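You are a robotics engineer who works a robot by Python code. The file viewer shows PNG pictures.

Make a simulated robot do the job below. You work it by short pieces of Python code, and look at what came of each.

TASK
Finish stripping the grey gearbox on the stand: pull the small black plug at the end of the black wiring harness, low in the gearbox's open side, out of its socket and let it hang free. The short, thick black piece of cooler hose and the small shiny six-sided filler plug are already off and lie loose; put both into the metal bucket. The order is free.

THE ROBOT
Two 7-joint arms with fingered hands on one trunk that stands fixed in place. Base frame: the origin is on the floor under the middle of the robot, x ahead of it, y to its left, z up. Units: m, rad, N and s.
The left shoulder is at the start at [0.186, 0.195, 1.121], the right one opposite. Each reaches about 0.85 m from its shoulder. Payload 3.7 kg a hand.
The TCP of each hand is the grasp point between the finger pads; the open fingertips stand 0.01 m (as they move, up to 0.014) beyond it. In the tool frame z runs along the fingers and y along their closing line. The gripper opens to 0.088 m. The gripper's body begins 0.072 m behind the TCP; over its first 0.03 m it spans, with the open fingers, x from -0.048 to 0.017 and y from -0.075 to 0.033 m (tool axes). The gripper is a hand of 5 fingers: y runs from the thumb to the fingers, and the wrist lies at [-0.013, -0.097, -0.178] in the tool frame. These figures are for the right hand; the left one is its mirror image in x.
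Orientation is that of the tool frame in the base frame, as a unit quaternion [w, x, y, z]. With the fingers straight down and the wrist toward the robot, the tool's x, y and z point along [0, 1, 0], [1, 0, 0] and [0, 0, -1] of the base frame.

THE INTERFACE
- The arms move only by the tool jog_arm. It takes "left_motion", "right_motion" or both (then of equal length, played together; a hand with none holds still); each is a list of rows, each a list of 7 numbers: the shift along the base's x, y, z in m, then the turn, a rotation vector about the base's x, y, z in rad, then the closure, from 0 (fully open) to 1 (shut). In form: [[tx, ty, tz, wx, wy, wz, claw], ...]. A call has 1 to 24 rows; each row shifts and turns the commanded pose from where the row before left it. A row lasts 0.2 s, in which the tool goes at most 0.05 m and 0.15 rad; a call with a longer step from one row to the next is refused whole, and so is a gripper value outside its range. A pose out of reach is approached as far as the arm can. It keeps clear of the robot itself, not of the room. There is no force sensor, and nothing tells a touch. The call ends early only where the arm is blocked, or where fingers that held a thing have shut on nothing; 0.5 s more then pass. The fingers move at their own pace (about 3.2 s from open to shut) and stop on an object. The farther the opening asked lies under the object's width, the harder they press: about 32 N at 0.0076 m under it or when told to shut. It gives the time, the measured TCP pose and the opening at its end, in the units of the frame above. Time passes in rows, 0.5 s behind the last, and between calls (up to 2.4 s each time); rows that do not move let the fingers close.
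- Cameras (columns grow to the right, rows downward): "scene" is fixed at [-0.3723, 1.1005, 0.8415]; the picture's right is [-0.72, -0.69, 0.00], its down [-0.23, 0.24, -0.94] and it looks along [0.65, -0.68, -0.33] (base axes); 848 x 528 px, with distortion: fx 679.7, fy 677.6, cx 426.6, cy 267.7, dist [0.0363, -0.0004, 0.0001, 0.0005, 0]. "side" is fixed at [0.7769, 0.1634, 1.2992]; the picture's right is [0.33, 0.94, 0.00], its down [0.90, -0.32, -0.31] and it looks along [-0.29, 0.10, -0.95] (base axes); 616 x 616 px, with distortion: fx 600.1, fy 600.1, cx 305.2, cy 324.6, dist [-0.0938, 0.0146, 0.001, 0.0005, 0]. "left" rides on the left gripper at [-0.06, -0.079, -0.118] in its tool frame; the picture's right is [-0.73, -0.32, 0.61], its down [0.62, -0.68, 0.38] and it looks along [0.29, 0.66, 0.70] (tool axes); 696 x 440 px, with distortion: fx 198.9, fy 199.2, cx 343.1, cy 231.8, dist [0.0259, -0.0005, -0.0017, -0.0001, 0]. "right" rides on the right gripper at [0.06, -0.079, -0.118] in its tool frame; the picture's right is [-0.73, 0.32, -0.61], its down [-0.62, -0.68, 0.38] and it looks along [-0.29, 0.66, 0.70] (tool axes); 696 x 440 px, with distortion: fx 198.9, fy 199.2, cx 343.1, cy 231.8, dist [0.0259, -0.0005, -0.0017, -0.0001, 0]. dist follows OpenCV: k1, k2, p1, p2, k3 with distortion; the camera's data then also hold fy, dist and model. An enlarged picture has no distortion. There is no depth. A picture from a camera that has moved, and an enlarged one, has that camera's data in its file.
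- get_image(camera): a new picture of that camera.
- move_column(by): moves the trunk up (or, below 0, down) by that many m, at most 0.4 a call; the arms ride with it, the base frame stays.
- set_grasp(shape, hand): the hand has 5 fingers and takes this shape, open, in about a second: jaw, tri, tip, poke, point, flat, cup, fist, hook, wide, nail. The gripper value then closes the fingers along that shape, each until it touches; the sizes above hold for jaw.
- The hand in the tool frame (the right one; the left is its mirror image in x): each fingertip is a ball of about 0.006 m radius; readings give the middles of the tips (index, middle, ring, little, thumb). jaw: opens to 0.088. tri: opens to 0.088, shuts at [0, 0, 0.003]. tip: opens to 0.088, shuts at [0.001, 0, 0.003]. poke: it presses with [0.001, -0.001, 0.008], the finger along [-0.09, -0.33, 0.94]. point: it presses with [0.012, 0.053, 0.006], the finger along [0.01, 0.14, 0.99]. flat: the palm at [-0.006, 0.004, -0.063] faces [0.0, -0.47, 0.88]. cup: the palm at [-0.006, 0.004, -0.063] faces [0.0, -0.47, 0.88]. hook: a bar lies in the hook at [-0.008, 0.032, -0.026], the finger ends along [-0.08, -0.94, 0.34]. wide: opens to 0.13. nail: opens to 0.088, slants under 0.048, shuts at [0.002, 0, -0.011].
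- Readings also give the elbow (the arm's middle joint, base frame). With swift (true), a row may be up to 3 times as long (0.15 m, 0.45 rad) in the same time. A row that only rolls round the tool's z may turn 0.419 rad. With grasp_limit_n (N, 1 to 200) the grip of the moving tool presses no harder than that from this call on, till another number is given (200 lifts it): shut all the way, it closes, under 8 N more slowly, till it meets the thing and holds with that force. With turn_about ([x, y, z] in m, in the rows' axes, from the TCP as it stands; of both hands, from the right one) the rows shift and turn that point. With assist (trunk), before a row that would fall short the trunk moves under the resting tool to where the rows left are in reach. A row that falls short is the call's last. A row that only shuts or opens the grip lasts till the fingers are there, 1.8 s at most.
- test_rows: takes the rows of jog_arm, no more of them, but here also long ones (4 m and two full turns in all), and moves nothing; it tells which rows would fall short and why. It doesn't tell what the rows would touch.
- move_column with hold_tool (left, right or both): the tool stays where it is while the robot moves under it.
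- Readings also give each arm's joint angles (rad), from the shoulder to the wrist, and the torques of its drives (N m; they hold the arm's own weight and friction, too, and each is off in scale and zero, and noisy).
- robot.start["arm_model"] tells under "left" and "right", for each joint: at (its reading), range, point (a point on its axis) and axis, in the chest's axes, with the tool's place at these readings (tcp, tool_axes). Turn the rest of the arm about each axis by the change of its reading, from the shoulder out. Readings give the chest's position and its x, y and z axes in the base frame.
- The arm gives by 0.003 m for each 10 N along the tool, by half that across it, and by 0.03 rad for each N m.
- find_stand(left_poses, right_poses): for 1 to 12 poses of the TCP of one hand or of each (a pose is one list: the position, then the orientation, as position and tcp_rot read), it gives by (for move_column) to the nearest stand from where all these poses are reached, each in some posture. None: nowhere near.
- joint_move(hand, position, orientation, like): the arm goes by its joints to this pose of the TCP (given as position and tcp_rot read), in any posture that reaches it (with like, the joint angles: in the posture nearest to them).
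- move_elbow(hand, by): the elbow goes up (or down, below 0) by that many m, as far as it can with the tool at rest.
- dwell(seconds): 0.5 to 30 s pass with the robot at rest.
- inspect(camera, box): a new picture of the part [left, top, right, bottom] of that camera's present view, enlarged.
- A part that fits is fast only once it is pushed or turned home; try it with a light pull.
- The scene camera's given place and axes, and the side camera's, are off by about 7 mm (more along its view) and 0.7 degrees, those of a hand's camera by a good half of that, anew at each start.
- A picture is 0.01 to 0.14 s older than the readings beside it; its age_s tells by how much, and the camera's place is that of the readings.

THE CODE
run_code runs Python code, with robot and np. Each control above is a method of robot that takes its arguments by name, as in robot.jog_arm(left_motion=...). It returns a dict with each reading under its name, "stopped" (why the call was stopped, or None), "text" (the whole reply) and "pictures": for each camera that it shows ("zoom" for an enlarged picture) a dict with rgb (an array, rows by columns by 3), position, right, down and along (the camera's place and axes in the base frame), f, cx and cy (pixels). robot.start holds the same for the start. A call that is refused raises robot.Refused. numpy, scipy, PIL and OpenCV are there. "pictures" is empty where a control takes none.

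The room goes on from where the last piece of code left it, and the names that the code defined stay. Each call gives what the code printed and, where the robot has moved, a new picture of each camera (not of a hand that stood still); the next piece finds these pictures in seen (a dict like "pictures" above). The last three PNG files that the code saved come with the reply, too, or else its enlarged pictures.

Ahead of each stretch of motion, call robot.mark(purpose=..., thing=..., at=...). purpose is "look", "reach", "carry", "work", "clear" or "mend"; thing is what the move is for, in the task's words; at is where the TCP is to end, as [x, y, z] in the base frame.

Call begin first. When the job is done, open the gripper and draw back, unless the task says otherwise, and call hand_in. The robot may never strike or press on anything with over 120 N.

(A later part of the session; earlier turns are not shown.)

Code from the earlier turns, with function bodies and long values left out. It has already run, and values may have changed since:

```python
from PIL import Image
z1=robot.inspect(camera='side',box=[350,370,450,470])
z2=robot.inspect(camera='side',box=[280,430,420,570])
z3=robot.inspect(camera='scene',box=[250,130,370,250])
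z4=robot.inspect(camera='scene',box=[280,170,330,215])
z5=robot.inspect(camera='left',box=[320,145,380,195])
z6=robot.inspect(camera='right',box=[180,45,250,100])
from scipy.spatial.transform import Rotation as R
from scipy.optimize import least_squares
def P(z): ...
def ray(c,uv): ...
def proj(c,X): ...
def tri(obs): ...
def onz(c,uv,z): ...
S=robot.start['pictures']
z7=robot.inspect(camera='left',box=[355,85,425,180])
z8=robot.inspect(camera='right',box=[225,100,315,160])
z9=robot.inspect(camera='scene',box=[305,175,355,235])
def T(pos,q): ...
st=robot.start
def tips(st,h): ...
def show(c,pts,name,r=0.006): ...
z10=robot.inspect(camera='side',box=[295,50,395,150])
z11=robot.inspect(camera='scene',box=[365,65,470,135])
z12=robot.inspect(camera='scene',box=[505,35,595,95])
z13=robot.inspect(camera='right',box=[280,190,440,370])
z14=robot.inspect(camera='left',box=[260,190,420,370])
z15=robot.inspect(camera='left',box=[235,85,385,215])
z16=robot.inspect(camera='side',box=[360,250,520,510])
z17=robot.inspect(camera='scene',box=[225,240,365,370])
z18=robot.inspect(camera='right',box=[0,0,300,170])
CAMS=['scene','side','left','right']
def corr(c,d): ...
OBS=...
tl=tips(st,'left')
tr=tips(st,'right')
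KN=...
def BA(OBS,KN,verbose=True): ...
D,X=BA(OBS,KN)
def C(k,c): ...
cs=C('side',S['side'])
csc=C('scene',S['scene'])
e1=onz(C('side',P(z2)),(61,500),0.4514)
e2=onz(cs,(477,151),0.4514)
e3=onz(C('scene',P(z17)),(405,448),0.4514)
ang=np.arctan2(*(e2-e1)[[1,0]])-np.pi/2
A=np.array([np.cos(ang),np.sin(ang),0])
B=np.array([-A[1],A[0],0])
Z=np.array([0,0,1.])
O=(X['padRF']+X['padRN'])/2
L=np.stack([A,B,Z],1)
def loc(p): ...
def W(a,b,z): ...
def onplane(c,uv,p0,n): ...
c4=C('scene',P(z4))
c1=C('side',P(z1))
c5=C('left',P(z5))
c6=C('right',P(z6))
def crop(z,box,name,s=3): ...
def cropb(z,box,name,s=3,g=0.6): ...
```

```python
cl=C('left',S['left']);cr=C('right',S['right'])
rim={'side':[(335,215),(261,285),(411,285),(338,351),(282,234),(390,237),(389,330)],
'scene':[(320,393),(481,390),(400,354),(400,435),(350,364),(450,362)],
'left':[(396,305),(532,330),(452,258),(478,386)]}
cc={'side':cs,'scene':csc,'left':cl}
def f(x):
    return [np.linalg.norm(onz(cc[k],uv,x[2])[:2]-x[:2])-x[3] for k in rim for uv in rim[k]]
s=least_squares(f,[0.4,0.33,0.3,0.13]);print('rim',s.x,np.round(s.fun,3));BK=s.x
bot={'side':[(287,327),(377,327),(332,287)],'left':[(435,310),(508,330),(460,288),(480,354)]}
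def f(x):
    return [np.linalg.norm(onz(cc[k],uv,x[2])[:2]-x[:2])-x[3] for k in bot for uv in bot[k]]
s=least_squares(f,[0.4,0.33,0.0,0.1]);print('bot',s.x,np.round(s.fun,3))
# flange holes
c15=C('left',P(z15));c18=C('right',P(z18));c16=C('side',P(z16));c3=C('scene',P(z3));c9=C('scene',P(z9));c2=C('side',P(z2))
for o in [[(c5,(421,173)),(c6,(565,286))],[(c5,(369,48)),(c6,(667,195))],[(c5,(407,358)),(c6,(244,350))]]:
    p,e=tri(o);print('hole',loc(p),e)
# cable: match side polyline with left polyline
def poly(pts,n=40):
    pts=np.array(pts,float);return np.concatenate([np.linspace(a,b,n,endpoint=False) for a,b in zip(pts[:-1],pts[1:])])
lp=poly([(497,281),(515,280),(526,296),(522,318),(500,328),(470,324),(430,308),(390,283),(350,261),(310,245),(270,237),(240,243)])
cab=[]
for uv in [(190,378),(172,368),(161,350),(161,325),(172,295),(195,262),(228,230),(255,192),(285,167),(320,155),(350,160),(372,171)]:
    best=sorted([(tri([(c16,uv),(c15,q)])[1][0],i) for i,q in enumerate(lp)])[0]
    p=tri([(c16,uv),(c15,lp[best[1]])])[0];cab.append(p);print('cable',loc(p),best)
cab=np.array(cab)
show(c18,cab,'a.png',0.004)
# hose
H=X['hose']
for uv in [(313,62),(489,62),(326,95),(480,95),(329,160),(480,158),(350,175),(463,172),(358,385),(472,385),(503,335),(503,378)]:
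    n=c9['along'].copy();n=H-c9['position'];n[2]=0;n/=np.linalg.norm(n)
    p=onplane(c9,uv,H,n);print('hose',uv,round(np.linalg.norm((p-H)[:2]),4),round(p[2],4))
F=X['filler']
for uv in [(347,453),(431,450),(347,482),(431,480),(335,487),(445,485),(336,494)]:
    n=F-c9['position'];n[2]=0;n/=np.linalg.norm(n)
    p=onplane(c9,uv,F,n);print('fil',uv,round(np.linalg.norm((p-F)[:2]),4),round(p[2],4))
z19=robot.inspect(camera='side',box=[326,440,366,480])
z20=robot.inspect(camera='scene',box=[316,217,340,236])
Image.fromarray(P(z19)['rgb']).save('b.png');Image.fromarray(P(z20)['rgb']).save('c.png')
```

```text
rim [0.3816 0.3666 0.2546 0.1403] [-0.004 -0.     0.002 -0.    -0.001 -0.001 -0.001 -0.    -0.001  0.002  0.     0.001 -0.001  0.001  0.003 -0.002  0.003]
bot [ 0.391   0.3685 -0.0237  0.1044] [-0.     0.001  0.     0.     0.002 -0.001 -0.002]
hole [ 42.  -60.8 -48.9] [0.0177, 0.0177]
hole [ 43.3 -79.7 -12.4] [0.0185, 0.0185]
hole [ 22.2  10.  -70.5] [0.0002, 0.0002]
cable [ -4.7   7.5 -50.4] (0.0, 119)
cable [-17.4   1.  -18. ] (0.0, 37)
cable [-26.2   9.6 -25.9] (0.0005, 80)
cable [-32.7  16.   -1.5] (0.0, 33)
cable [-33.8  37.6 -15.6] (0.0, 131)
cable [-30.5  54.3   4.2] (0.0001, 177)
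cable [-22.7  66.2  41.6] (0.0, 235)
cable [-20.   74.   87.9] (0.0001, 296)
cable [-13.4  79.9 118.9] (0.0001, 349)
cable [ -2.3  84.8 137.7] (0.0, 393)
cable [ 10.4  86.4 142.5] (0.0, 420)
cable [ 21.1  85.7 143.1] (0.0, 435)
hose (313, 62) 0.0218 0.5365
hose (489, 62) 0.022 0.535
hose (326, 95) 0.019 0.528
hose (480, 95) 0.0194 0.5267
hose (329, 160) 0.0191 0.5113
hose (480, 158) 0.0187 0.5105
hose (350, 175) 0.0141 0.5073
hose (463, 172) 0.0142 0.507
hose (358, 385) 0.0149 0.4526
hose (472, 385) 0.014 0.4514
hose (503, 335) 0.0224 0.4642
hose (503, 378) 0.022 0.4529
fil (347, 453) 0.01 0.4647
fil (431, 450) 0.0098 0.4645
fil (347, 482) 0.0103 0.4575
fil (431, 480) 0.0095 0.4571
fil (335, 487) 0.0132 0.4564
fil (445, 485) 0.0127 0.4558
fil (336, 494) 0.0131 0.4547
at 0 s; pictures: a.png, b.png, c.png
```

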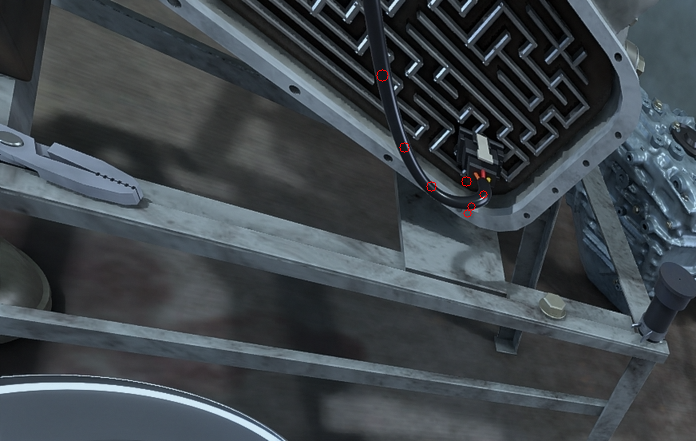

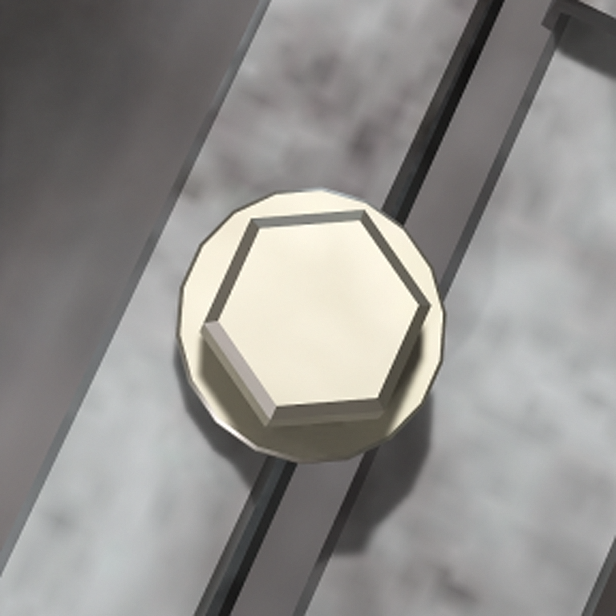

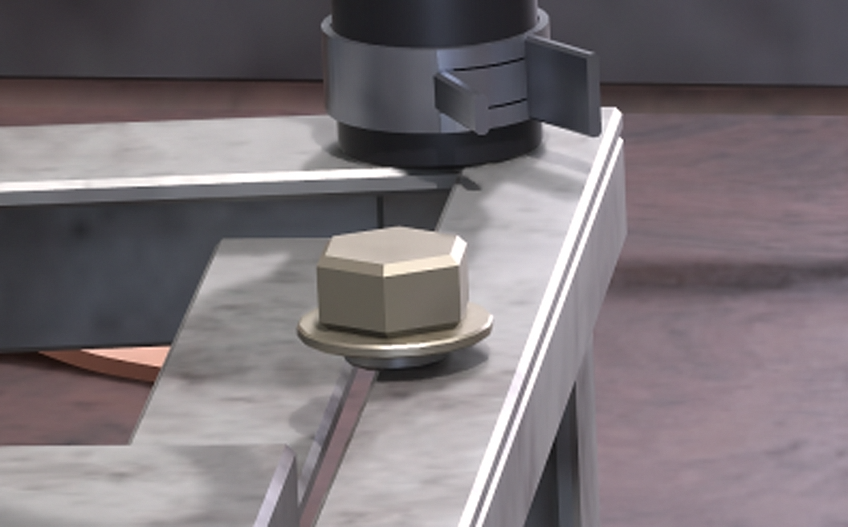

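```python
def quat(M):
    q=R.from_matrix(M).as_quat();return [float(q[3]),float(q[0]),float(q[1]),float(q[2])]
M0=np.array([[0,1,0],[1,0,0],[0,0,-1.]]).T
def Rz(d): return R.from_euler('z',d,degrees=True).as_matrix()
def Ry(d): return R.from_euler('y',d,degrees=True).as_matrix()
def Rx(d): return R.from_euler('x',d,degrees=True).as_matrix()
def down(yaw,pitch=0,roll=0): return Rz(yaw)@Ry(-pitch)@Rx(roll)@M0   # pitch>0: fingers point forward
def pose(p,M): return [float(v) for v in p]+quat(M)
Mplug=np.stack([np.cross(-Z,A),-Z,A],1)
c19=C('side',P(z19))
hx=np.array([onz(c19,uv,0.4655) for uv in [(248,217),(363,209),(430,305),(381,411),(270,423),(202,328)]])
print(hx.mean(0))
for i in range(6):
    e=hx[(i+1)%6]-hx[i];print(round(np.degrees(np.arctan2(e[1],e[0]))+90,1),round(np.linalg.norm((hx[i]+hx[(i+1)%6])/2-hx.mean(0))*2,4))
tests={'hose':pose([H[0],H[1],0.52],down(0,0)),'hose15':pose([H[0],H[1],0.52],down(20,15)),'fil':pose([F[0],F[1],0.466],down(45)),
'plug':pose(W(3,0,-14),Mplug),'b20':pose([0.385,0.367,0.20],down(45,-25)),'b16':pose([0.385,0.367,0.16],down(45,-20)),'b12':pose([0.385,0.35,0.12],down(45,-20))}
for k,v in tests.items():
    r=robot.find_stand(left_poses=[v]);print(k,r['text'])
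print(robot.find_stand(right_poses=[tests['plug']])['text'])
for uv in [(180,575),(200,585),(215,575)]: print(loc(onplane(c16,uv,W(22,0,0),A)))
for uv in [(400,52),(440,70),(455,100),(520,280),(515,330),(460,400),(142,200),(385,80),(415,85),(440,140),(497,290),(480,340)]: print(uv,loc(onplane(c15,uv,W(22,0,0),A)))
```

```text
[0.7167 0.249  0.4655]
164.6 0.0191
105.2 0.019
44.3 0.0186
-13.3 0.0189
-73.8 0.019
226.9 0.0188
hose by: None
hose15 by: None
fil by: None
plug by: None
b20 by: None
b16 by: None
b12 by: None
by: None
[  22.  -104.2   63.9]
[  22.  -112.5  151.6]
[  22.  -109.7  183.5]
(400, 52) [ 22.  -92.6 102.9]
(440, 70) [  22.  -111.4   71.4]
(455, 100) [  22.  -105.1   51.8]
(520, 280) [ 22.  -39.3 -63.1]
(515, 330) [ 22.   -1.2 -74.9]
(460, 400) [ 22.   78.4 -42.7]
(142, 200) [ 22.  100.9 193.9]
(385, 80) [ 22.  -67.2 104.9]
(415, 85) [ 22.  -84.5  84.4]
(440, 140) [ 22.  -70.1  51.5]
(497, 290) [ 22.  -15.8 -43. ]
(480, 340) [ 22.   28.2 -42.7]
at 0 s; pictures: scene, side
```

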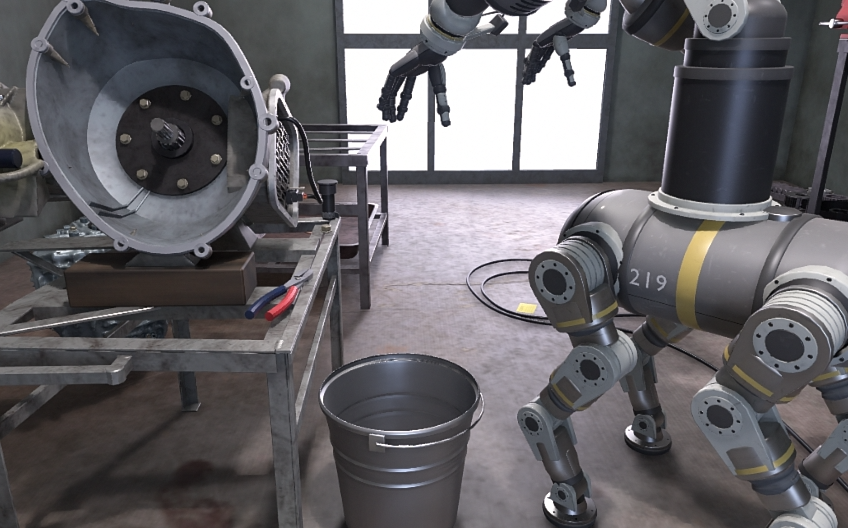

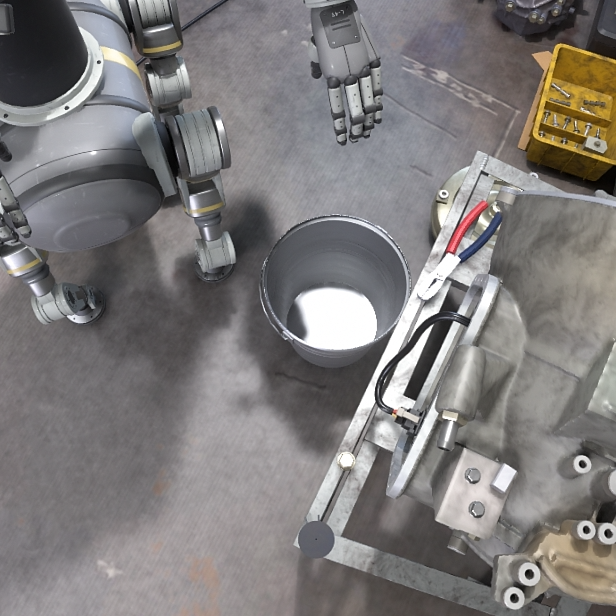

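```python
print(tests)
print(robot.find_stand(left_poses=[list(st['left_position'])+list(st['left_tcp_rot'])]))
for p,M in [([0.5,0.3,0.65],down(0)),([0.6,0.3,0.6],down(0)),([0.7,0.25,0.55],down(0)),([0.7,0.25,0.47],down(0)),([0.385,0.367,0.4],down(0)),([0.385,0.367,0.3],down(0,-20))]:
    print(p,robot.find_stand(left_poses=[pose(p,M)])['text'])
p0,Mc=T(st['left_position'],st['left_tcp_rot'])
for k,v in tests.items():
    p,M=T(v[:3],v[3:])
    row=list(p-p0)+list(R.from_matrix(M@Mc.T).as_rotvec())+[0]
    print(k,robot.test_rows(left_motion=[[float(a) for a in row]])['text'])
```

```text
{'hose': [0.7980560957039122, 0.1751807957230055, 0.52, 0.0, 0.7071067811865475, 0.7071067811865475, 0.0], 'hose15': [0.7980560957039122, 0.1751807957230055, 0.52, 0.07486674818404883, 0.568669410425347, 0.8121440849941728, 0.10692079719031314], 'fil': [0.7164076753344534, 0.24927513242859156, 0.466, 0.0, 0.3826834323650897, 0.9238795325112867, 0.0], 'plug': [0.6899446757268698, 0.32264695234698965, 0.5485677038167662, -0.6521337889747955, 0.6521337889747955, -0.2733523756570937, 0.2733523756570937], 'b20': [0.385, 0.367, 0.2, -0.08282785436160814, 0.37361230700898823, 0.9019798986506, -0.19996412934205787], 'b16': [0.385, 0.367, 0.16, -0.06645228065352382, 0.3768696111424633, 0.9098437264664097, -0.16042999720436044], 'b12': [0.385, 0.35, 0.12, -0.06645228065352382, 0.3768696111424633, 0.9098437264664097, -0.16042999720436044]}
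{'stopped': None, 'text': 'by: 0.0', 'by': 0.0, 'pictures': {}}
[0.5, 0.3, 0.65] by: 0.0
[0.6, 0.3, 0.6] by: 0.0
[0.7, 0.25, 0.55] by: 0.0
[0.7, 0.25, 0.47] by: None
[0.385, 0.367, 0.4] by: 0.0
[0.385, 0.367, 0.3] by: None
hose left hand would fall short: row 1 (row 1: the arm is stretched; short by 0.025 m and 0.0 rad; no clear posture reaches the last pose from here; with assist the robot looks for a place from which the rows are in reach)
left fingertips at the last pose, as now bent (base frame): [[0.847, 0.169, 0.518], [0.848, 0.183, 0.517], [0.848, 0.197, 0.52], [0.846, 0.21, 0.536], [0.748, 0.174, 0.519]]
hose15 left hand would fall short: row 1 (row 1: the arm is stretched; short by 0.018 m and 0.017 rad; no clear posture reaches the last pose from here; with assist the robot looks for a place from which the rows are in reach)
left fingertips at the last pose, as now bent (base frame): [[0.844, 0.186, 0.531], [0.841, 0.2, 0.53], [0.835, 0.213, 0.533], [0.825, 0.223, 0.548], [0.752, 0.158, 0.506]]
fil left hand would fall short: row 1 (row 1: the arm is stretched; short by 0.015 m and 0.017 rad; no clear posture reaches the last pose from here; with assist the robot looks for a place from which the rows are in reach)
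left fingertips at the last pose, as now bent (base frame): [[0.754, 0.28, 0.464], [0.745, 0.29, 0.463], [0.735, 0.3, 0.466], [0.724, 0.308, 0.482], [0.68, 0.213, 0.465]]
plug every row is in reach
left fingertips at the last pose, as now bent (base frame): [[0.687, 0.327, 0.5], [0.698, 0.318, 0.499], [0.705, 0.305, 0.499], [0.703, 0.285, 0.501], [0.69, 0.322, 0.599]]
b20 left hand would fall short: row 1 (row 1: the arm is stretched; short by 0.123 m and 0.209 rad; no clear posture reaches the last pose from here; with assist the robot looks for a place from which the rows are in reach)
left fingertips at the last pose, as now bent (base frame): [[0.419, 0.393, 0.177], [0.409, 0.404, 0.176], [0.4, 0.414, 0.179], [0.395, 0.427, 0.194], [0.352, 0.334, 0.22]]
b16 left hand would fall short: row 1 (row 1: the arm is stretched; short by 0.16 m and 0.244 rad; no clear posture reaches the last pose from here; with assist the robot looks for a place from which the rows are in reach)
left fingertips at the last pose, as now bent (base frame): [[0.42, 0.395, 0.141], [0.411, 0.405, 0.14], [0.401, 0.416, 0.143], [0.395, 0.427, 0.159], [0.351, 0.333, 0.176]]
b12 left hand would fall short: row 1 (row 1: the arm is stretched; short by 0.195 m and 0.279 rad; no clear posture reaches the last pose from here; with assist the robot looks for a place from which the rows are in reach)
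left fingertips at the last pose, as now bent (base frame): [[0.42, 0.378, 0.101], [0.411, 0.388, 0.1], [0.401, 0.399, 0.103], [0.395, 0.41, 0.119], [0.351, 0.316, 0.136]]
at 0 s; pictures: scene, side
```

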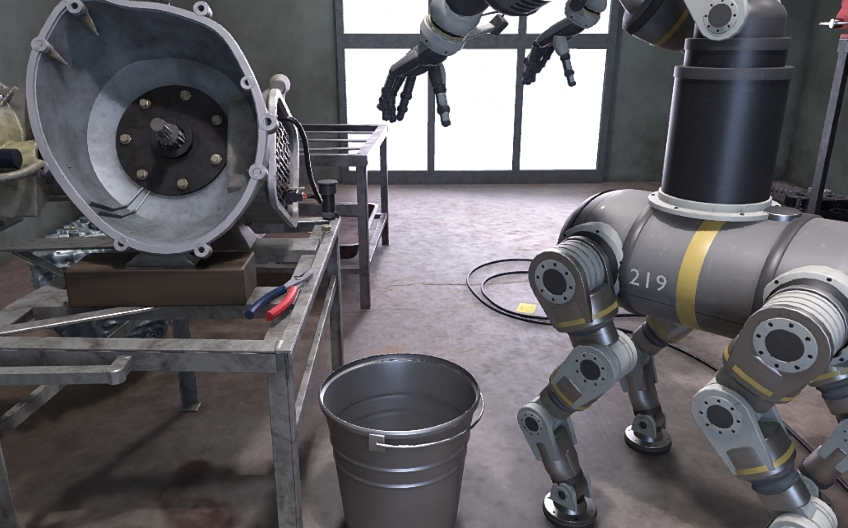

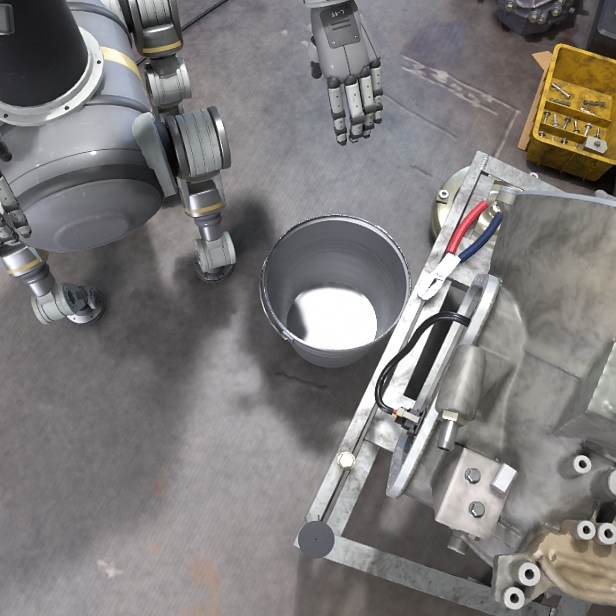

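```python
for rp in ([0.5,-0.3,0.6],[0.45,-0.25,0.5]):
  for k,v in tests.items():
    print(rp,k,robot.find_stand(left_poses=[v],right_poses=[pose(rp,down(0))])['text'])
for z in (0.53,0.52,0.51,0.50,0.49,0.48):
    print(z,robot.find_stand(left_poses=[pose([0.7,0.25,z],down(0))])['text'],robot.find_stand(right_poses=[pose([0.7,-0.25,z],down(0))])['text'])
for z in (0.38,0.36,0.34,0.32,0.30,0.25,0.2):
    print(z,robot.find_stand(left_poses=[pose([0.385,0.367,z],down(30,-10))])['text'],robot.find_stand(right_poses=[pose([0.385,-0.367,z],down(-30,-10))])['text'])
print(robot.find_stand(left_poses=[pose([0.4,0.25,2.0],down(0,150))])['text'])
```

```text
[0.5, -0.3, 0.6] hose by: None
[0.5, -0.3, 0.6] hose15 by: None
[0.5, -0.3, 0.6] fil by: None
[0.5, -0.3, 0.6] plug by: None
[0.5, -0.3, 0.6] b20 by: None
[0.5, -0.3, 0.6] b16 by: None
[0.5, -0.3, 0.6] b12 by: None
[0.45, -0.25, 0.5] hose by: None
[0.45, -0.25, 0.5] hose15 by: None
[0.45, -0.25, 0.5] fil by: None
[0.45, -0.25, 0.5] plug by: None
[0.45, -0.25, 0.5] b20 by: None
[0.45, -0.25, 0.5] b16 by: None
[0.45, -0.25, 0.5] b12 by: None
0.53 by: 0.0 by: -0.1
0.52 by: 0.0 by: -0.1
0.51 by: 0.0 by: -0.1
0.5 by: None by: -0.1
0.49 by: None by: -0.1
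0.48 by: None by: -0.1
0.38 by: 0.0 by: -0.1
0.36 by: 0.0 by: -0.1
0.34 by: None by: -0.1
0.32 by: None by: -0.1
0.3 by: None by: -0.1
0.25 by: None by: -0.1
0.2 by: None by: None
by: 0.2
at 0 s; pictures: scene, side
```

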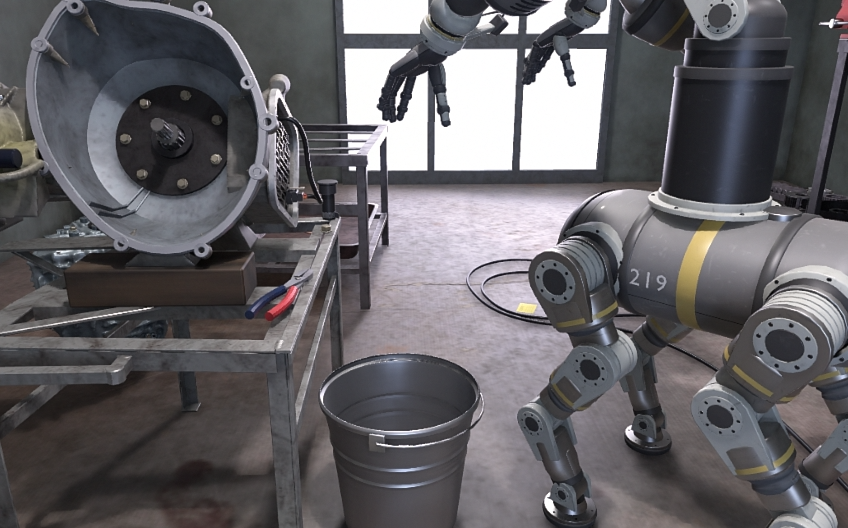

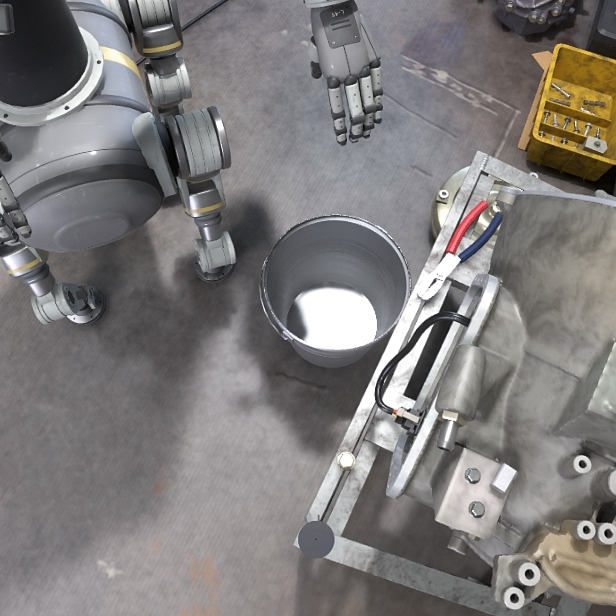

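```python
from scipy.spatial.transform import Slerp
from scipy.interpolate import PchipInterpolator
last=dict(st)
claw={'left':0.0,'right':0.0}
def upd(r):
    last.update({k:v for k,v in r.items() if k!='pictures'});return r
def cur(h='left'): return T(last[h+'_position'],last[h+'_tcp_rot'])
def cw(w): return float(np.clip(1-w/0.088,0,1))
def rows(wps,h='left',start=None):
    # wps: list of (row index, pos, M, claw); smooth path through them
    p0,Mc=start if start is not None else cur(h)
    ts=[0]+[w[0] for w in wps]
    Ps=np.array([p0]+[w[1] for w in wps]);cs_=[claw[h]]+[w[3] for w in wps]
    Rs=R.from_matrix(np.array([Mc]+[w[2] for w in wps]))
    def pch(v):
        v=np.array(v,float);return PchipInterpolator([-1]+ts+[ts[-1]+1],np.concatenate([v[:1],v,v[-1:]]))(np.arange(ts[-1]+1))
    pp=pch(Ps)
    an=np.r_[0,np.cumsum((Rs[1:]*Rs[:-1].inv()).magnitude()+1e-6)]
    rr=Slerp(an,Rs)(np.clip(pch(an),0,an[-1]))
    c=np.interp(np.arange(ts[-1]+1),ts,cs_)
    out=[[float(v) for v in list(pp[i+1]-pp[i])+list((rr[i+1]*rr[i].inv()).as_rotvec())+[c[i+1]]] for i in range(ts[-1])]
    a=np.array(out);print('rows',len(a),'max step',np.linalg.norm(a[:,:3],axis=1).max().round(4),np.linalg.norm(a[:,3:6],axis=1).max().round(3))
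    return out
def jog(l=None,r=None,**k):
    if l is not None:k['left_motion']=l
    if r is not None:k['right_motion']=r
    res=upd(robot.jog_arm(**k))
    if l is not None:claw['left']=l[-1][6]
    if r is not None:claw['right']=r[-1][6]
    print(res['text']);return res
lm=rows([(16,np.array([0.765,0.16,0.755]),down(-5),cw(0.074))])
rm=rows([(16,np.array([0.52,-0.22,0.655]),down(0),0)],'right')
t=robot.test_rows(left_motion=lm,right_motion=rm);print(t['text'])
if 'every row is in reach' in t['text']:
    robot.mark(purpose='reach',thing='piece of cooler hose',at=[float(H[0]),float(H[1]),0.522])
    upd(robot.set_grasp(shape='tri',hand='left'))
    r=jog(lm,rm)
    print(robot.find_stand(left_poses=[tests['hose'],tests['fil'],tests['plug']])['text'])
    if r['stopped'] is None:
        print(upd(robot.move_column(by=-0.146))['text'])
```

```text
rows 16 max step 0.0429 0.008
rows 16 max step 0.0258 0.0
every row is in reach
left fingertips at the last pose, as now bent (base frame): [[0.813, 0.15, 0.753], [0.815, 0.164, 0.752], [0.816, 0.178, 0.755], [0.815, 0.191, 0.771], [0.715, 0.164, 0.754]]
right fingertips at the last pose, as now bent (base frame): [[0.569, -0.215, 0.653], [0.57, -0.229, 0.652], [0.57, -0.243, 0.655], [0.568, -0.256, 0.671], [0.47, -0.22, 0.654]]
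t: 4.6
left_position: [0.764, 0.1587, 0.7541]
left_tcp_rot: [-0.003, 0.735, 0.678, -0.001]
left_width: 0.0724
left_shape: tri
left_fingertips: [[-0.0064, 0.0429, 0.0031], [0.007, 0.0431, 0.0037], [0.0211, -0.0064, -0.046], [0.0301, -0.0067, -0.0516], [-0.0006, -0.0428, 0.0019]]
left_joint angles: [1.056, 0.297, -0.436, 1.452, 0.297, -1.258, 0.311]
left_joint torques: [15.19, 2.27, 3.58, 6.18, -0.19, 0.53, 0.08]
left_elbow: [0.3861, 0.2793, 0.8671]
right_position: [0.5188, -0.2209, 0.6535]
right_tcp_rot: [0.0, 0.707, 0.707, -0.001]
right_width: 0.0877
right_shape: jaw
right_fingertips: [[0.0054, 0.0495, 0.0013], [-0.0095, 0.0496, 0.0026], [-0.0238, 0.0496, 0.0004], [-0.0355, 0.0479, -0.0167], [0.0, -0.0505, 0.0015]]
right_joint angles: [0.264, 0.644, -0.354, 2.082, 0.12, -1.068, 0.658]
right_joint torques: [4.72, 6.33, 4.21, 5.67, -0.11, 0.49, 0.03]
right_elbow: [0.1543, -0.3869, 0.8467]
left joints allow a turn about the tool's z of: [1.571, -1.92]
right joints allow a turn about the tool's z of: [2.269, -4.189]
trunk travel left (down, up): [-0.146, 0.27]
chest position: [0.1681, -0.0, 1.1323]
chest axes: [[0.8875, 0.0, -0.4608], [0.0, 1.0, 0.0], [0.4608, 0.0, 0.8875]]
by: None
t: 5.9
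left_position: [0.7642, 0.1604, 0.7033]
left_tcp_rot: [-0.001, 0.738, 0.675, 0.003]
left_width: 0.0723
left_shape: tri
left_fingertips: [[-0.0064, 0.0429, 0.0031], [0.007, 0.0431, 0.0037], [0.0211, -0.0064, -0.046], [0.0301, -0.0067, -0.0516], [-0.0006, -0.0428, 0.0019]]
left_joint angles: [1.127, 0.335, -0.401, 1.672, 0.279, -1.347, 0.337]
left_joint torques: [13.49, 1.76, 3.4, 5.49, -0.11, 0.54, -0.01]
left_elbow: [0.3974, 0.2919, 0.7893]
left hand out of reach, approached as far as the arm can: row 1 (row 1: the arm would meet the robot's body; short by 0.09 m and 0.0 rad)
right_position: [0.5203, -0.2203, 0.6008]
right_tcp_rot: [-0.002, 0.707, 0.707, 0.003]
right_width: 0.0877
right_shape: jaw
right_fingertips: [[0.0054, 0.0495, 0.0013], [-0.0095, 0.0496, 0.0026], [-0.0238, 0.0496, 0.0004], [-0.0355, 0.0479, -0.0167], [0.0, -0.0505, 0.0015]]
right_joint angles: [0.29, 0.658, -0.298, 2.203, 0.063, -1.052, 0.682]
right_joint torques: [2.12, 5.28, 3.49, 5.64, -0.26, 0.49, 0.0]
right_elbow: [0.1561, -0.3931, 0.8007]
trunk travel left (down, up): [-0.09, 0.325]
chest position: [0.2141, -0.0003, 1.0732]
chest axes: [[0.7853, 0.0, -0.6191], [0.0, 1.0, 0.0], [0.6191, 0.0, 0.7853]]
at 6 s; pictures: scene, right, left, side
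```

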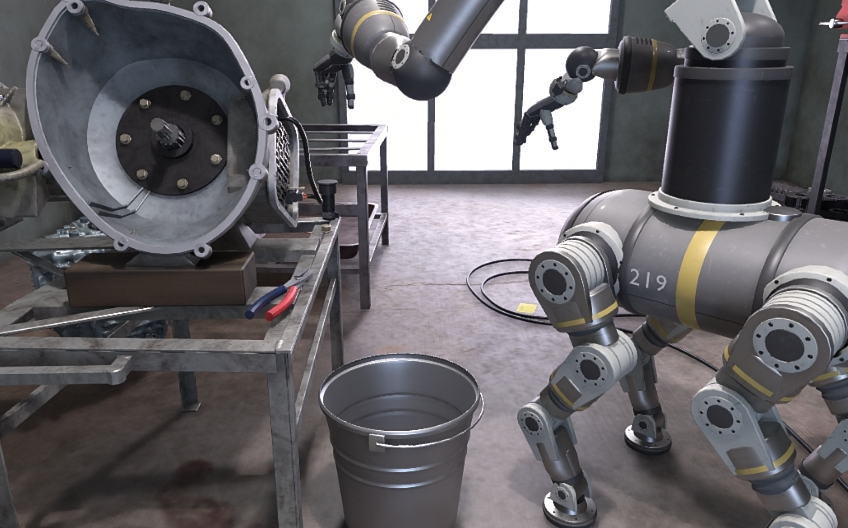

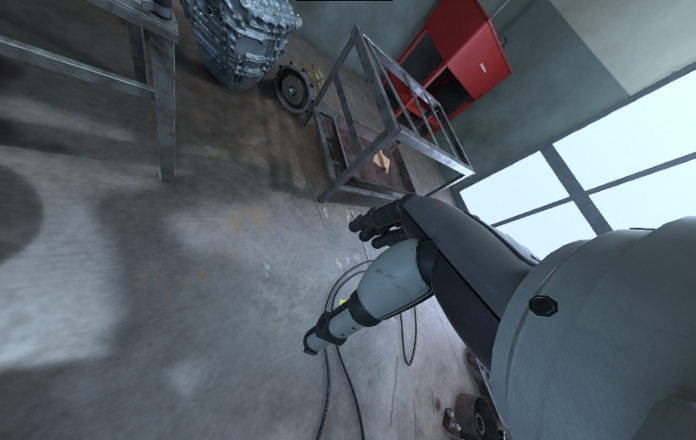

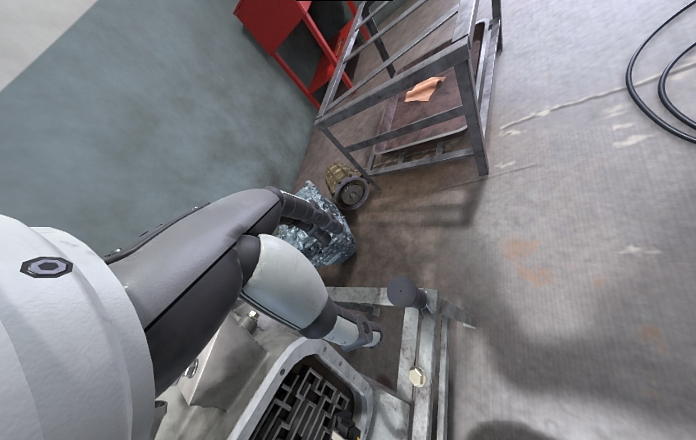

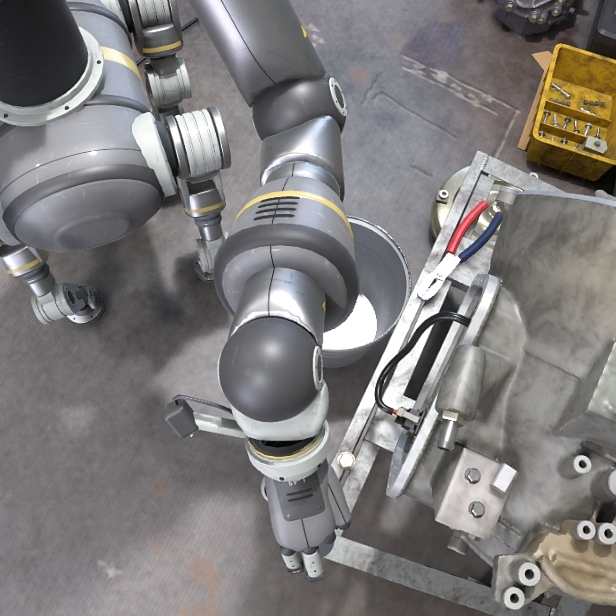

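```python
def test_to(p,M,c=0.3,h='left'):
    p0,Mc=cur(h)
    row=list(np.array(p)-p0)+list(R.from_matrix(M@Mc.T).as_rotvec())+[c]
    return robot.test_rows(**{h+'_motion':[[float(a) for a in row]]})['text'].split('\n')[0]
for k,v in tests.items():
    print(k,test_to(*T(v[:3],v[3:])),robot.find_stand(left_poses=[v])['text'])
for z in (0.3,0.28,0.26,0.24,0.22):
    v=pose([0.375,0.345,z],down(45,-14))
    print(z,test_to(*T(v[:3],v[3:])),robot.find_stand(left_poses=[v])['text'])
y1=robot.inspect(camera='left',box=[330,265,470,400])
y2=robot.inspect(camera='left',box=[280,340,440,440])
y3=robot.inspect(camera='scene',box=[300,45,380,115])
st2=dict(last)
show(C('left',P(y1)),np.array([H,F,X['corner']]+list(tips(last,'left'))),'a.png',0.002)
show(C('left',P(y2)),np.array([X[k] for k in X]),'b.png',0.001)
show(C('scene',P(y3)),tips(last,'left'),'c.png')
```

```text
hose every row is in reach by: 0.0
hose15 every row is in reach by: 0.0
fil every row is in reach by: 0.0
plug every row is in reach by: 0.0
b20 left hand would fall short: row 1 (row 1: the arm is stretched; short by 0.079 m and 0.122 rad; no clear posture reaches the last pose from here; with assist the robot looks for a place from which the rows are in reach) by: None
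b16 left hand would fall short: row 1 (row 1: the arm is stretched; short by 0.13 m and 0.175 rad; no clear posture reaches the last pose from here; with assist the robot looks for a place from which the rows are in reach) by: None
b12 left hand would fall short: row 1 (row 1: the arm is stretched; short by 0.178 m and 0.244 rad; no clear posture reaches the last pose from here; with assist the robot looks for a place from which the rows are in reach) by: None
0.3 every row is in reach by: 0.0
0.28 every row is in reach by: 0.0
0.26 every row is in reach by: None
0.24 left hand would fall short: row 1 (row 1: the arm is stretched; short by 0.011 m and 0.017 rad; no clear posture reaches the last pose from here; with assist the robot looks for a place from which the rows are in reach) by: None
0.22 left hand would fall short: row 1 (row 1: the arm is stretched; short by 0.036 m and 0.052 rad; no clear posture reaches the last pose from here; with assist the robot looks for a place from which the rows are in reach) by: None
at 6 s; pictures: scene, side, a.png, b.png, c.png
```

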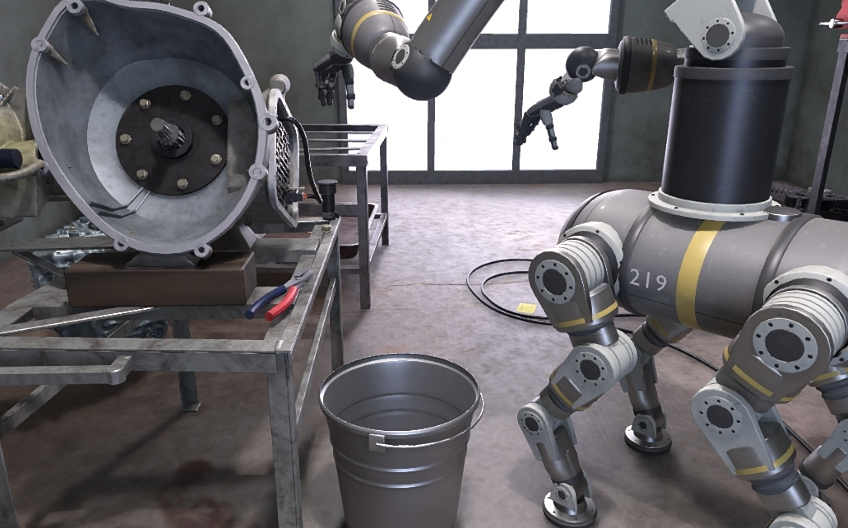

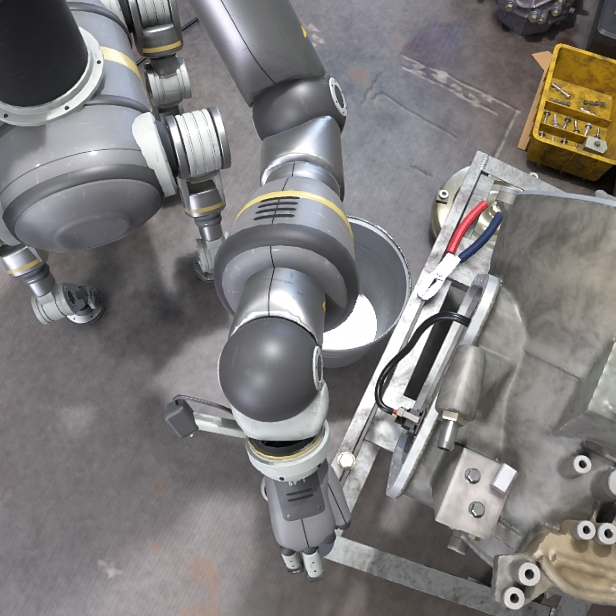

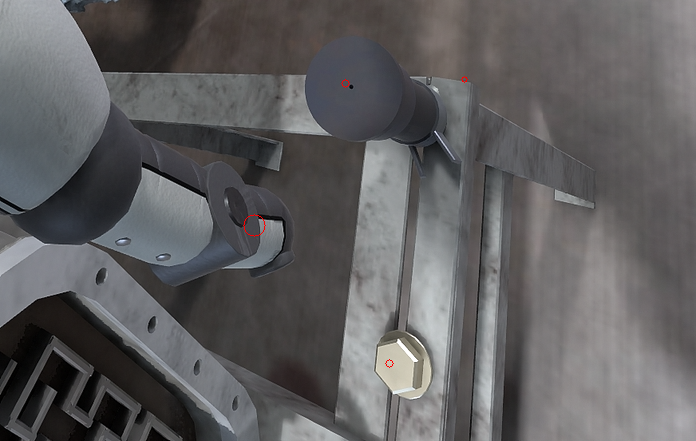

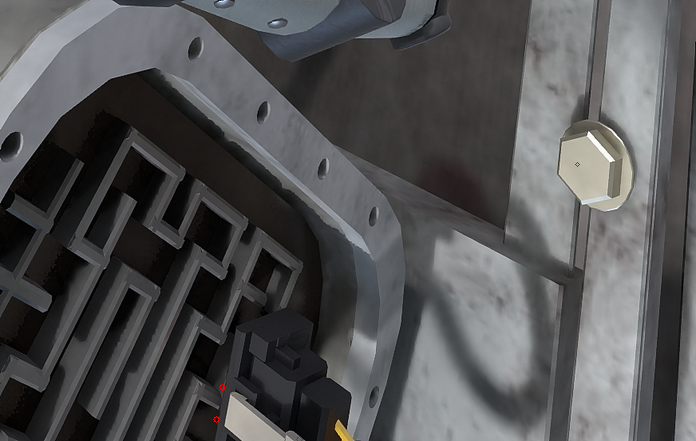

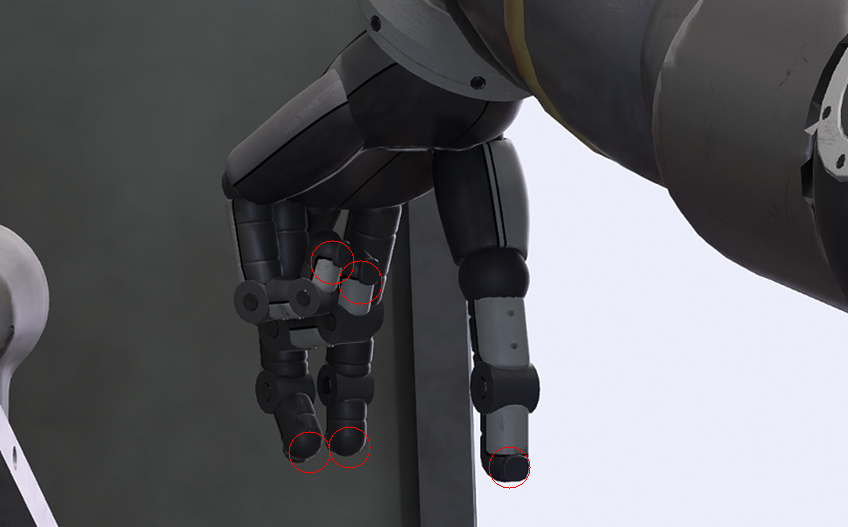

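```python
OBS['hose'].append(('left',P(y1),(351.5,86.5)));OBS['corner'].append(('left',P(y1),(473,82)));OBS['filler'].append(('left',P(y2),(584,167)))
OBS['levF'].append(('left',P(y2),(230,393)));OBS['levN'].append(('left',P(y2),(224,425)))
t2=tips(st2,'left')
KN+=[('scene',P(y3),(347,438),t2[0]),('scene',P(y3),(304,443),t2[1]),('scene',P(y3),(504,460),t2[4])]
D,X=BA(OBS,KN);H=X['hose'];F=X['filler'];O=(X['padRF']+X['padRN'])/2
Mh=down(-5)
ph=np.array([H[0],H[1],0.5235])
lm=rows([(5,ph+[0,0,0.05],Mh,claw['left']),(9,ph,Mh,claw['left'])])
print(robot.test_rows(left_motion=lm)['text'])
robot.mark(purpose='reach',thing='piece of cooler hose',at=[float(v) for v in ph])
r=jog(lm)
y4=robot.inspect(camera='left',box=[270,190,450,370])
y5=robot.inspect(camera='scene',box=[285,150,375,230])
show(C('left',P(y4)),np.array([H,F,X['corner']]+list(tips(last,'left'))),'a.png',0.002)
show(C('scene',P(y5)),tips(last,'left'),'c.png')
```

```text
scene [-0.0062 -0.0023 -0.0007  0.0016  0.0129  0.0031]
side [ 0.0034 -0.0026  0.0049  0.0053 -0.0003  0.0011]
left [-0.0001 -0.0002  0.0071  0.0021  0.      0.0007]
right [ 0.0014 -0.004  -0.002  -0.0068 -0.0144  0.0007]
padRF [0.6905 0.3161 0.5615] [0.0002, 0.0005, 0.0004, 0.0007]
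padRN [0.6826 0.3233 0.5616] [0.0003, 0.0004, 0.0004, 0.0002]
levN [0.7035 0.342  0.5612] [0.0003, 0.0, 0.0003, 0.0001, 0.0001]
levF [0.7085 0.3367 0.5614] [0.0001, 0.0004, 0.0002, 0.0001, 0.0001]
hose [0.7958 0.1744 0.5358] [0.0005, 0.0002, 0.0007, 0.0003, 0.0002]
filler [0.7146 0.2486 0.4663] [0.0003, 0.0004, 0.0008, 0.0012, 0.0003]
pivot [0.5026 0.4805 0.4636] [0.0002, 0.0005, 0.0007, 0.0002]
corner [0.7939 0.1429 0.4502] [0.0006, 0.0003, 0.0003, 0.0003, 0.0014]
[[-0.4, -0.1], [0.2, -0.1], [0.1, 0.3], [-0.5, 0.3], [-0.2, -0.5], [1.4, -0.2], [-0.6, -0.9], [0.7, -0.3], [-0.5, -0.3], [0.3, -0.7], [0.5, -0.5], [-0.1, 0.8], [0.3, -1.6], [0.9, 0.2], [-0.5, 0.1], [-0.7, 0.4], [0.1, -1.3], [-1.0, 0.6], [-0.1, 0.6], [0.0, 0.3]]
rows 9 max step 0.0359 0.002
every row is in reach
left fingertips at the last pose, as now bent (base frame): [[0.838, 0.163, 0.517], [0.84, 0.177, 0.517], [0.791, 0.195, 0.566], [0.792, 0.205, 0.572], [0.753, 0.177, 0.518]]
t: 8.2
left_position: [0.7984, 0.1734, 0.5209]
left_tcp_rot: [0.001, 0.739, 0.674, 0.0]
left_width: 0.0723
left_shape: tri
left_fingertips: [[-0.0064, 0.0429, 0.0031], [0.007, 0.0431, 0.0037], [0.0211, -0.0064, -0.046], [0.0301, -0.0067, -0.0516], [-0.0006, -0.0428, 0.0019]]
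left_joint angles: [1.164, 0.209, -0.438, 0.97, 0.26, -0.735, 0.208]
left_joint torques: [14.44, 1.8, 2.5, 6.24, -0.12, 0.42, 0.09]
left_elbow: [0.4093, 0.2528, 0.7851]
right_position: [0.5204, -0.2187, 0.5985]
right_tcp_rot: [-0.002, 0.707, 0.707, 0.002]
right_width: 0.0877
right_shape: jaw
right_fingertips: [[0.0054, 0.0495, 0.0013], [-0.0095, 0.0496, 0.0026], [-0.0238, 0.0496, 0.0004], [-0.0355, 0.0479, -0.0167], [0.0, -0.0505, 0.0015]]
right_joint angles: [0.29, 0.656, -0.298, 2.201, 0.063, -1.052, 0.682]
right_joint torques: [1.92, 5.91, 3.68, 6.0, -0.14, 0.4, 0.03]
right_elbow: [0.1601, -0.391, 0.8001]
left joints allow a turn about the tool's z of: [0.873, -1.222]
trunk travel left (down, up): [-0.09, 0.325]
chest position: [0.2162, -0.0002, 1.0734]
chest axes: [[0.7844, 0.0, -0.6202], [0.0, 1.0, 0.0], [0.6202, 0.0, 0.7844]]
at 8 s; pictures: scene, left, side, a.png, c.png
```

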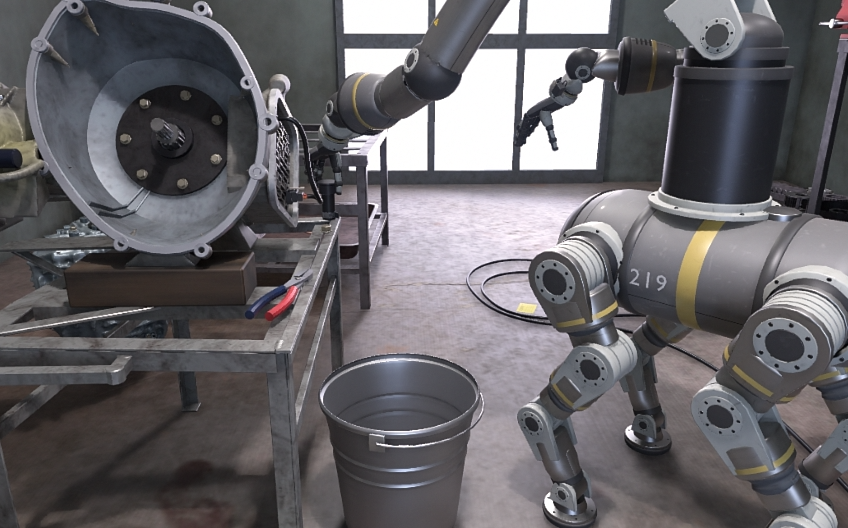

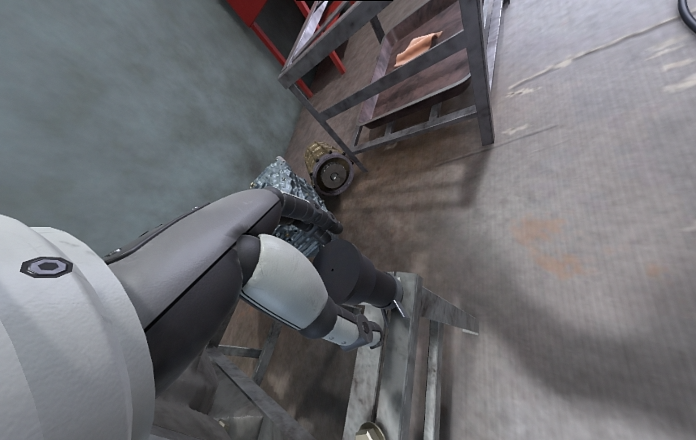

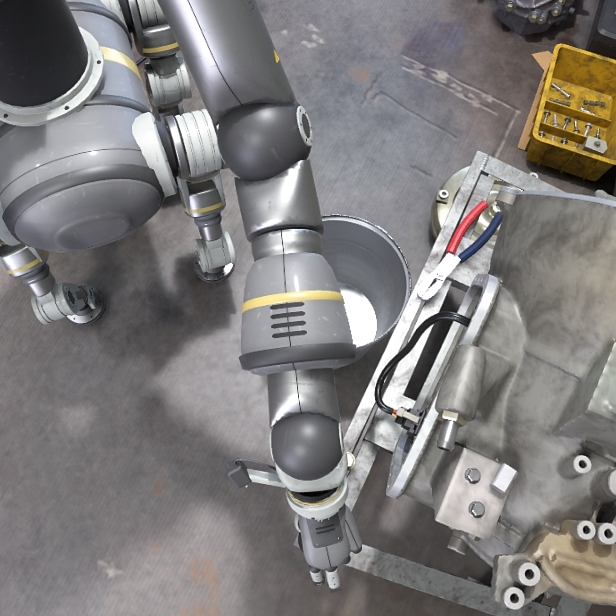

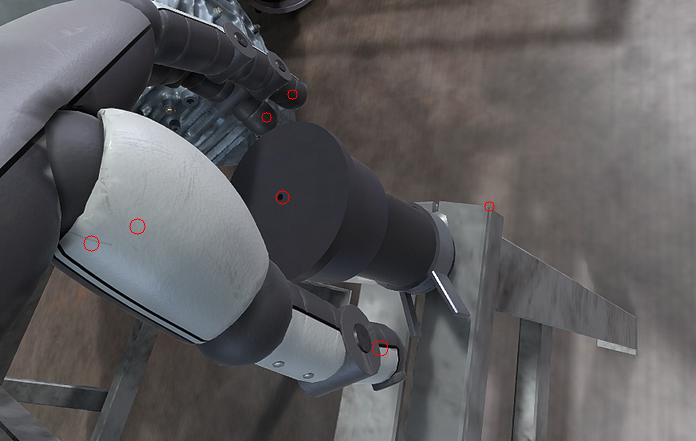

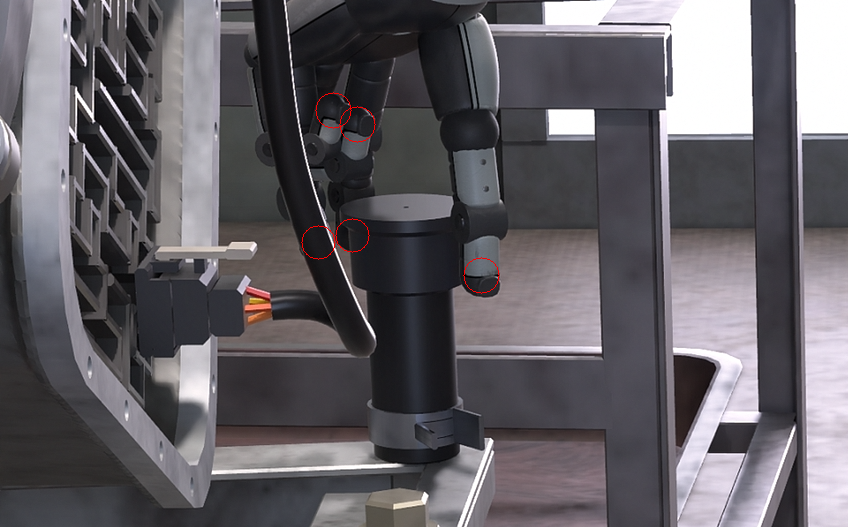

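```python
d=(ph+[0,0,-0.001]-cur()[0])
r=jog([[float(v) for v in d]+[0,0,0,cw(0.06)],[0,0,0,0,0,0,1.0]],grasp_limit_n=15)
y4=robot.inspect(camera='left',box=[270,190,450,370])
y5=robot.inspect(camera='scene',box=[285,150,375,230])
```

```text
t: 10.6
left_position: [0.7939, 0.1749, 0.5213]
left_tcp_rot: [0.0, 0.738, 0.675, 0.0]
left_width: 0.0341
left_shape: tri
left_fingertips: [[-0.0063, 0.0233, 0.0033], [0.008, 0.024, 0.0031], [0.0211, -0.0067, -0.0504], [0.0309, -0.0066, -0.0543], [-0.0003, -0.0228, 0.0022]]
left_joint angles: [1.152, 0.216, -0.436, 0.995, 0.258, -0.745, 0.211]
left_joint torques: [14.86, 1.66, 2.45, 6.03, -0.05, 0.52, 0.03]
left_elbow: [0.4076, 0.2523, 0.785]
right_position: [0.5204, -0.2187, 0.5984]
right_tcp_rot: [-0.002, 0.707, 0.707, 0.0]
right_width: 0.0877
right_shape: jaw
right_fingertips: [[0.0054, 0.0495, 0.0013], [-0.0095, 0.0496, 0.0026], [-0.0238, 0.0496, 0.0004], [-0.0355, 0.0479, -0.0167], [0.0, -0.0505, 0.0015]]
right_joint angles: [0.29, 0.656, -0.298, 2.201, 0.063, -1.052, 0.682]
right_joint torques: [2.14, 5.85, 3.55, 5.78, -0.13, 0.36, 0.05]
right_elbow: [0.1601, -0.391, 0.8001]
left joints allow a turn about the tool's z of: [0.873, -1.222]
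trunk travel left (down, up): [-0.09, 0.325]
chest position: [0.2163, -0.0002, 1.0733]
chest axes: [[0.7843, 0.0, -0.6203], [0.0, 1.0, 0.0], [0.6203, 0.0, 0.7843]]
at 11 s; pictures: scene, left, side, 128_zoom.png, 129_zoom.png
```

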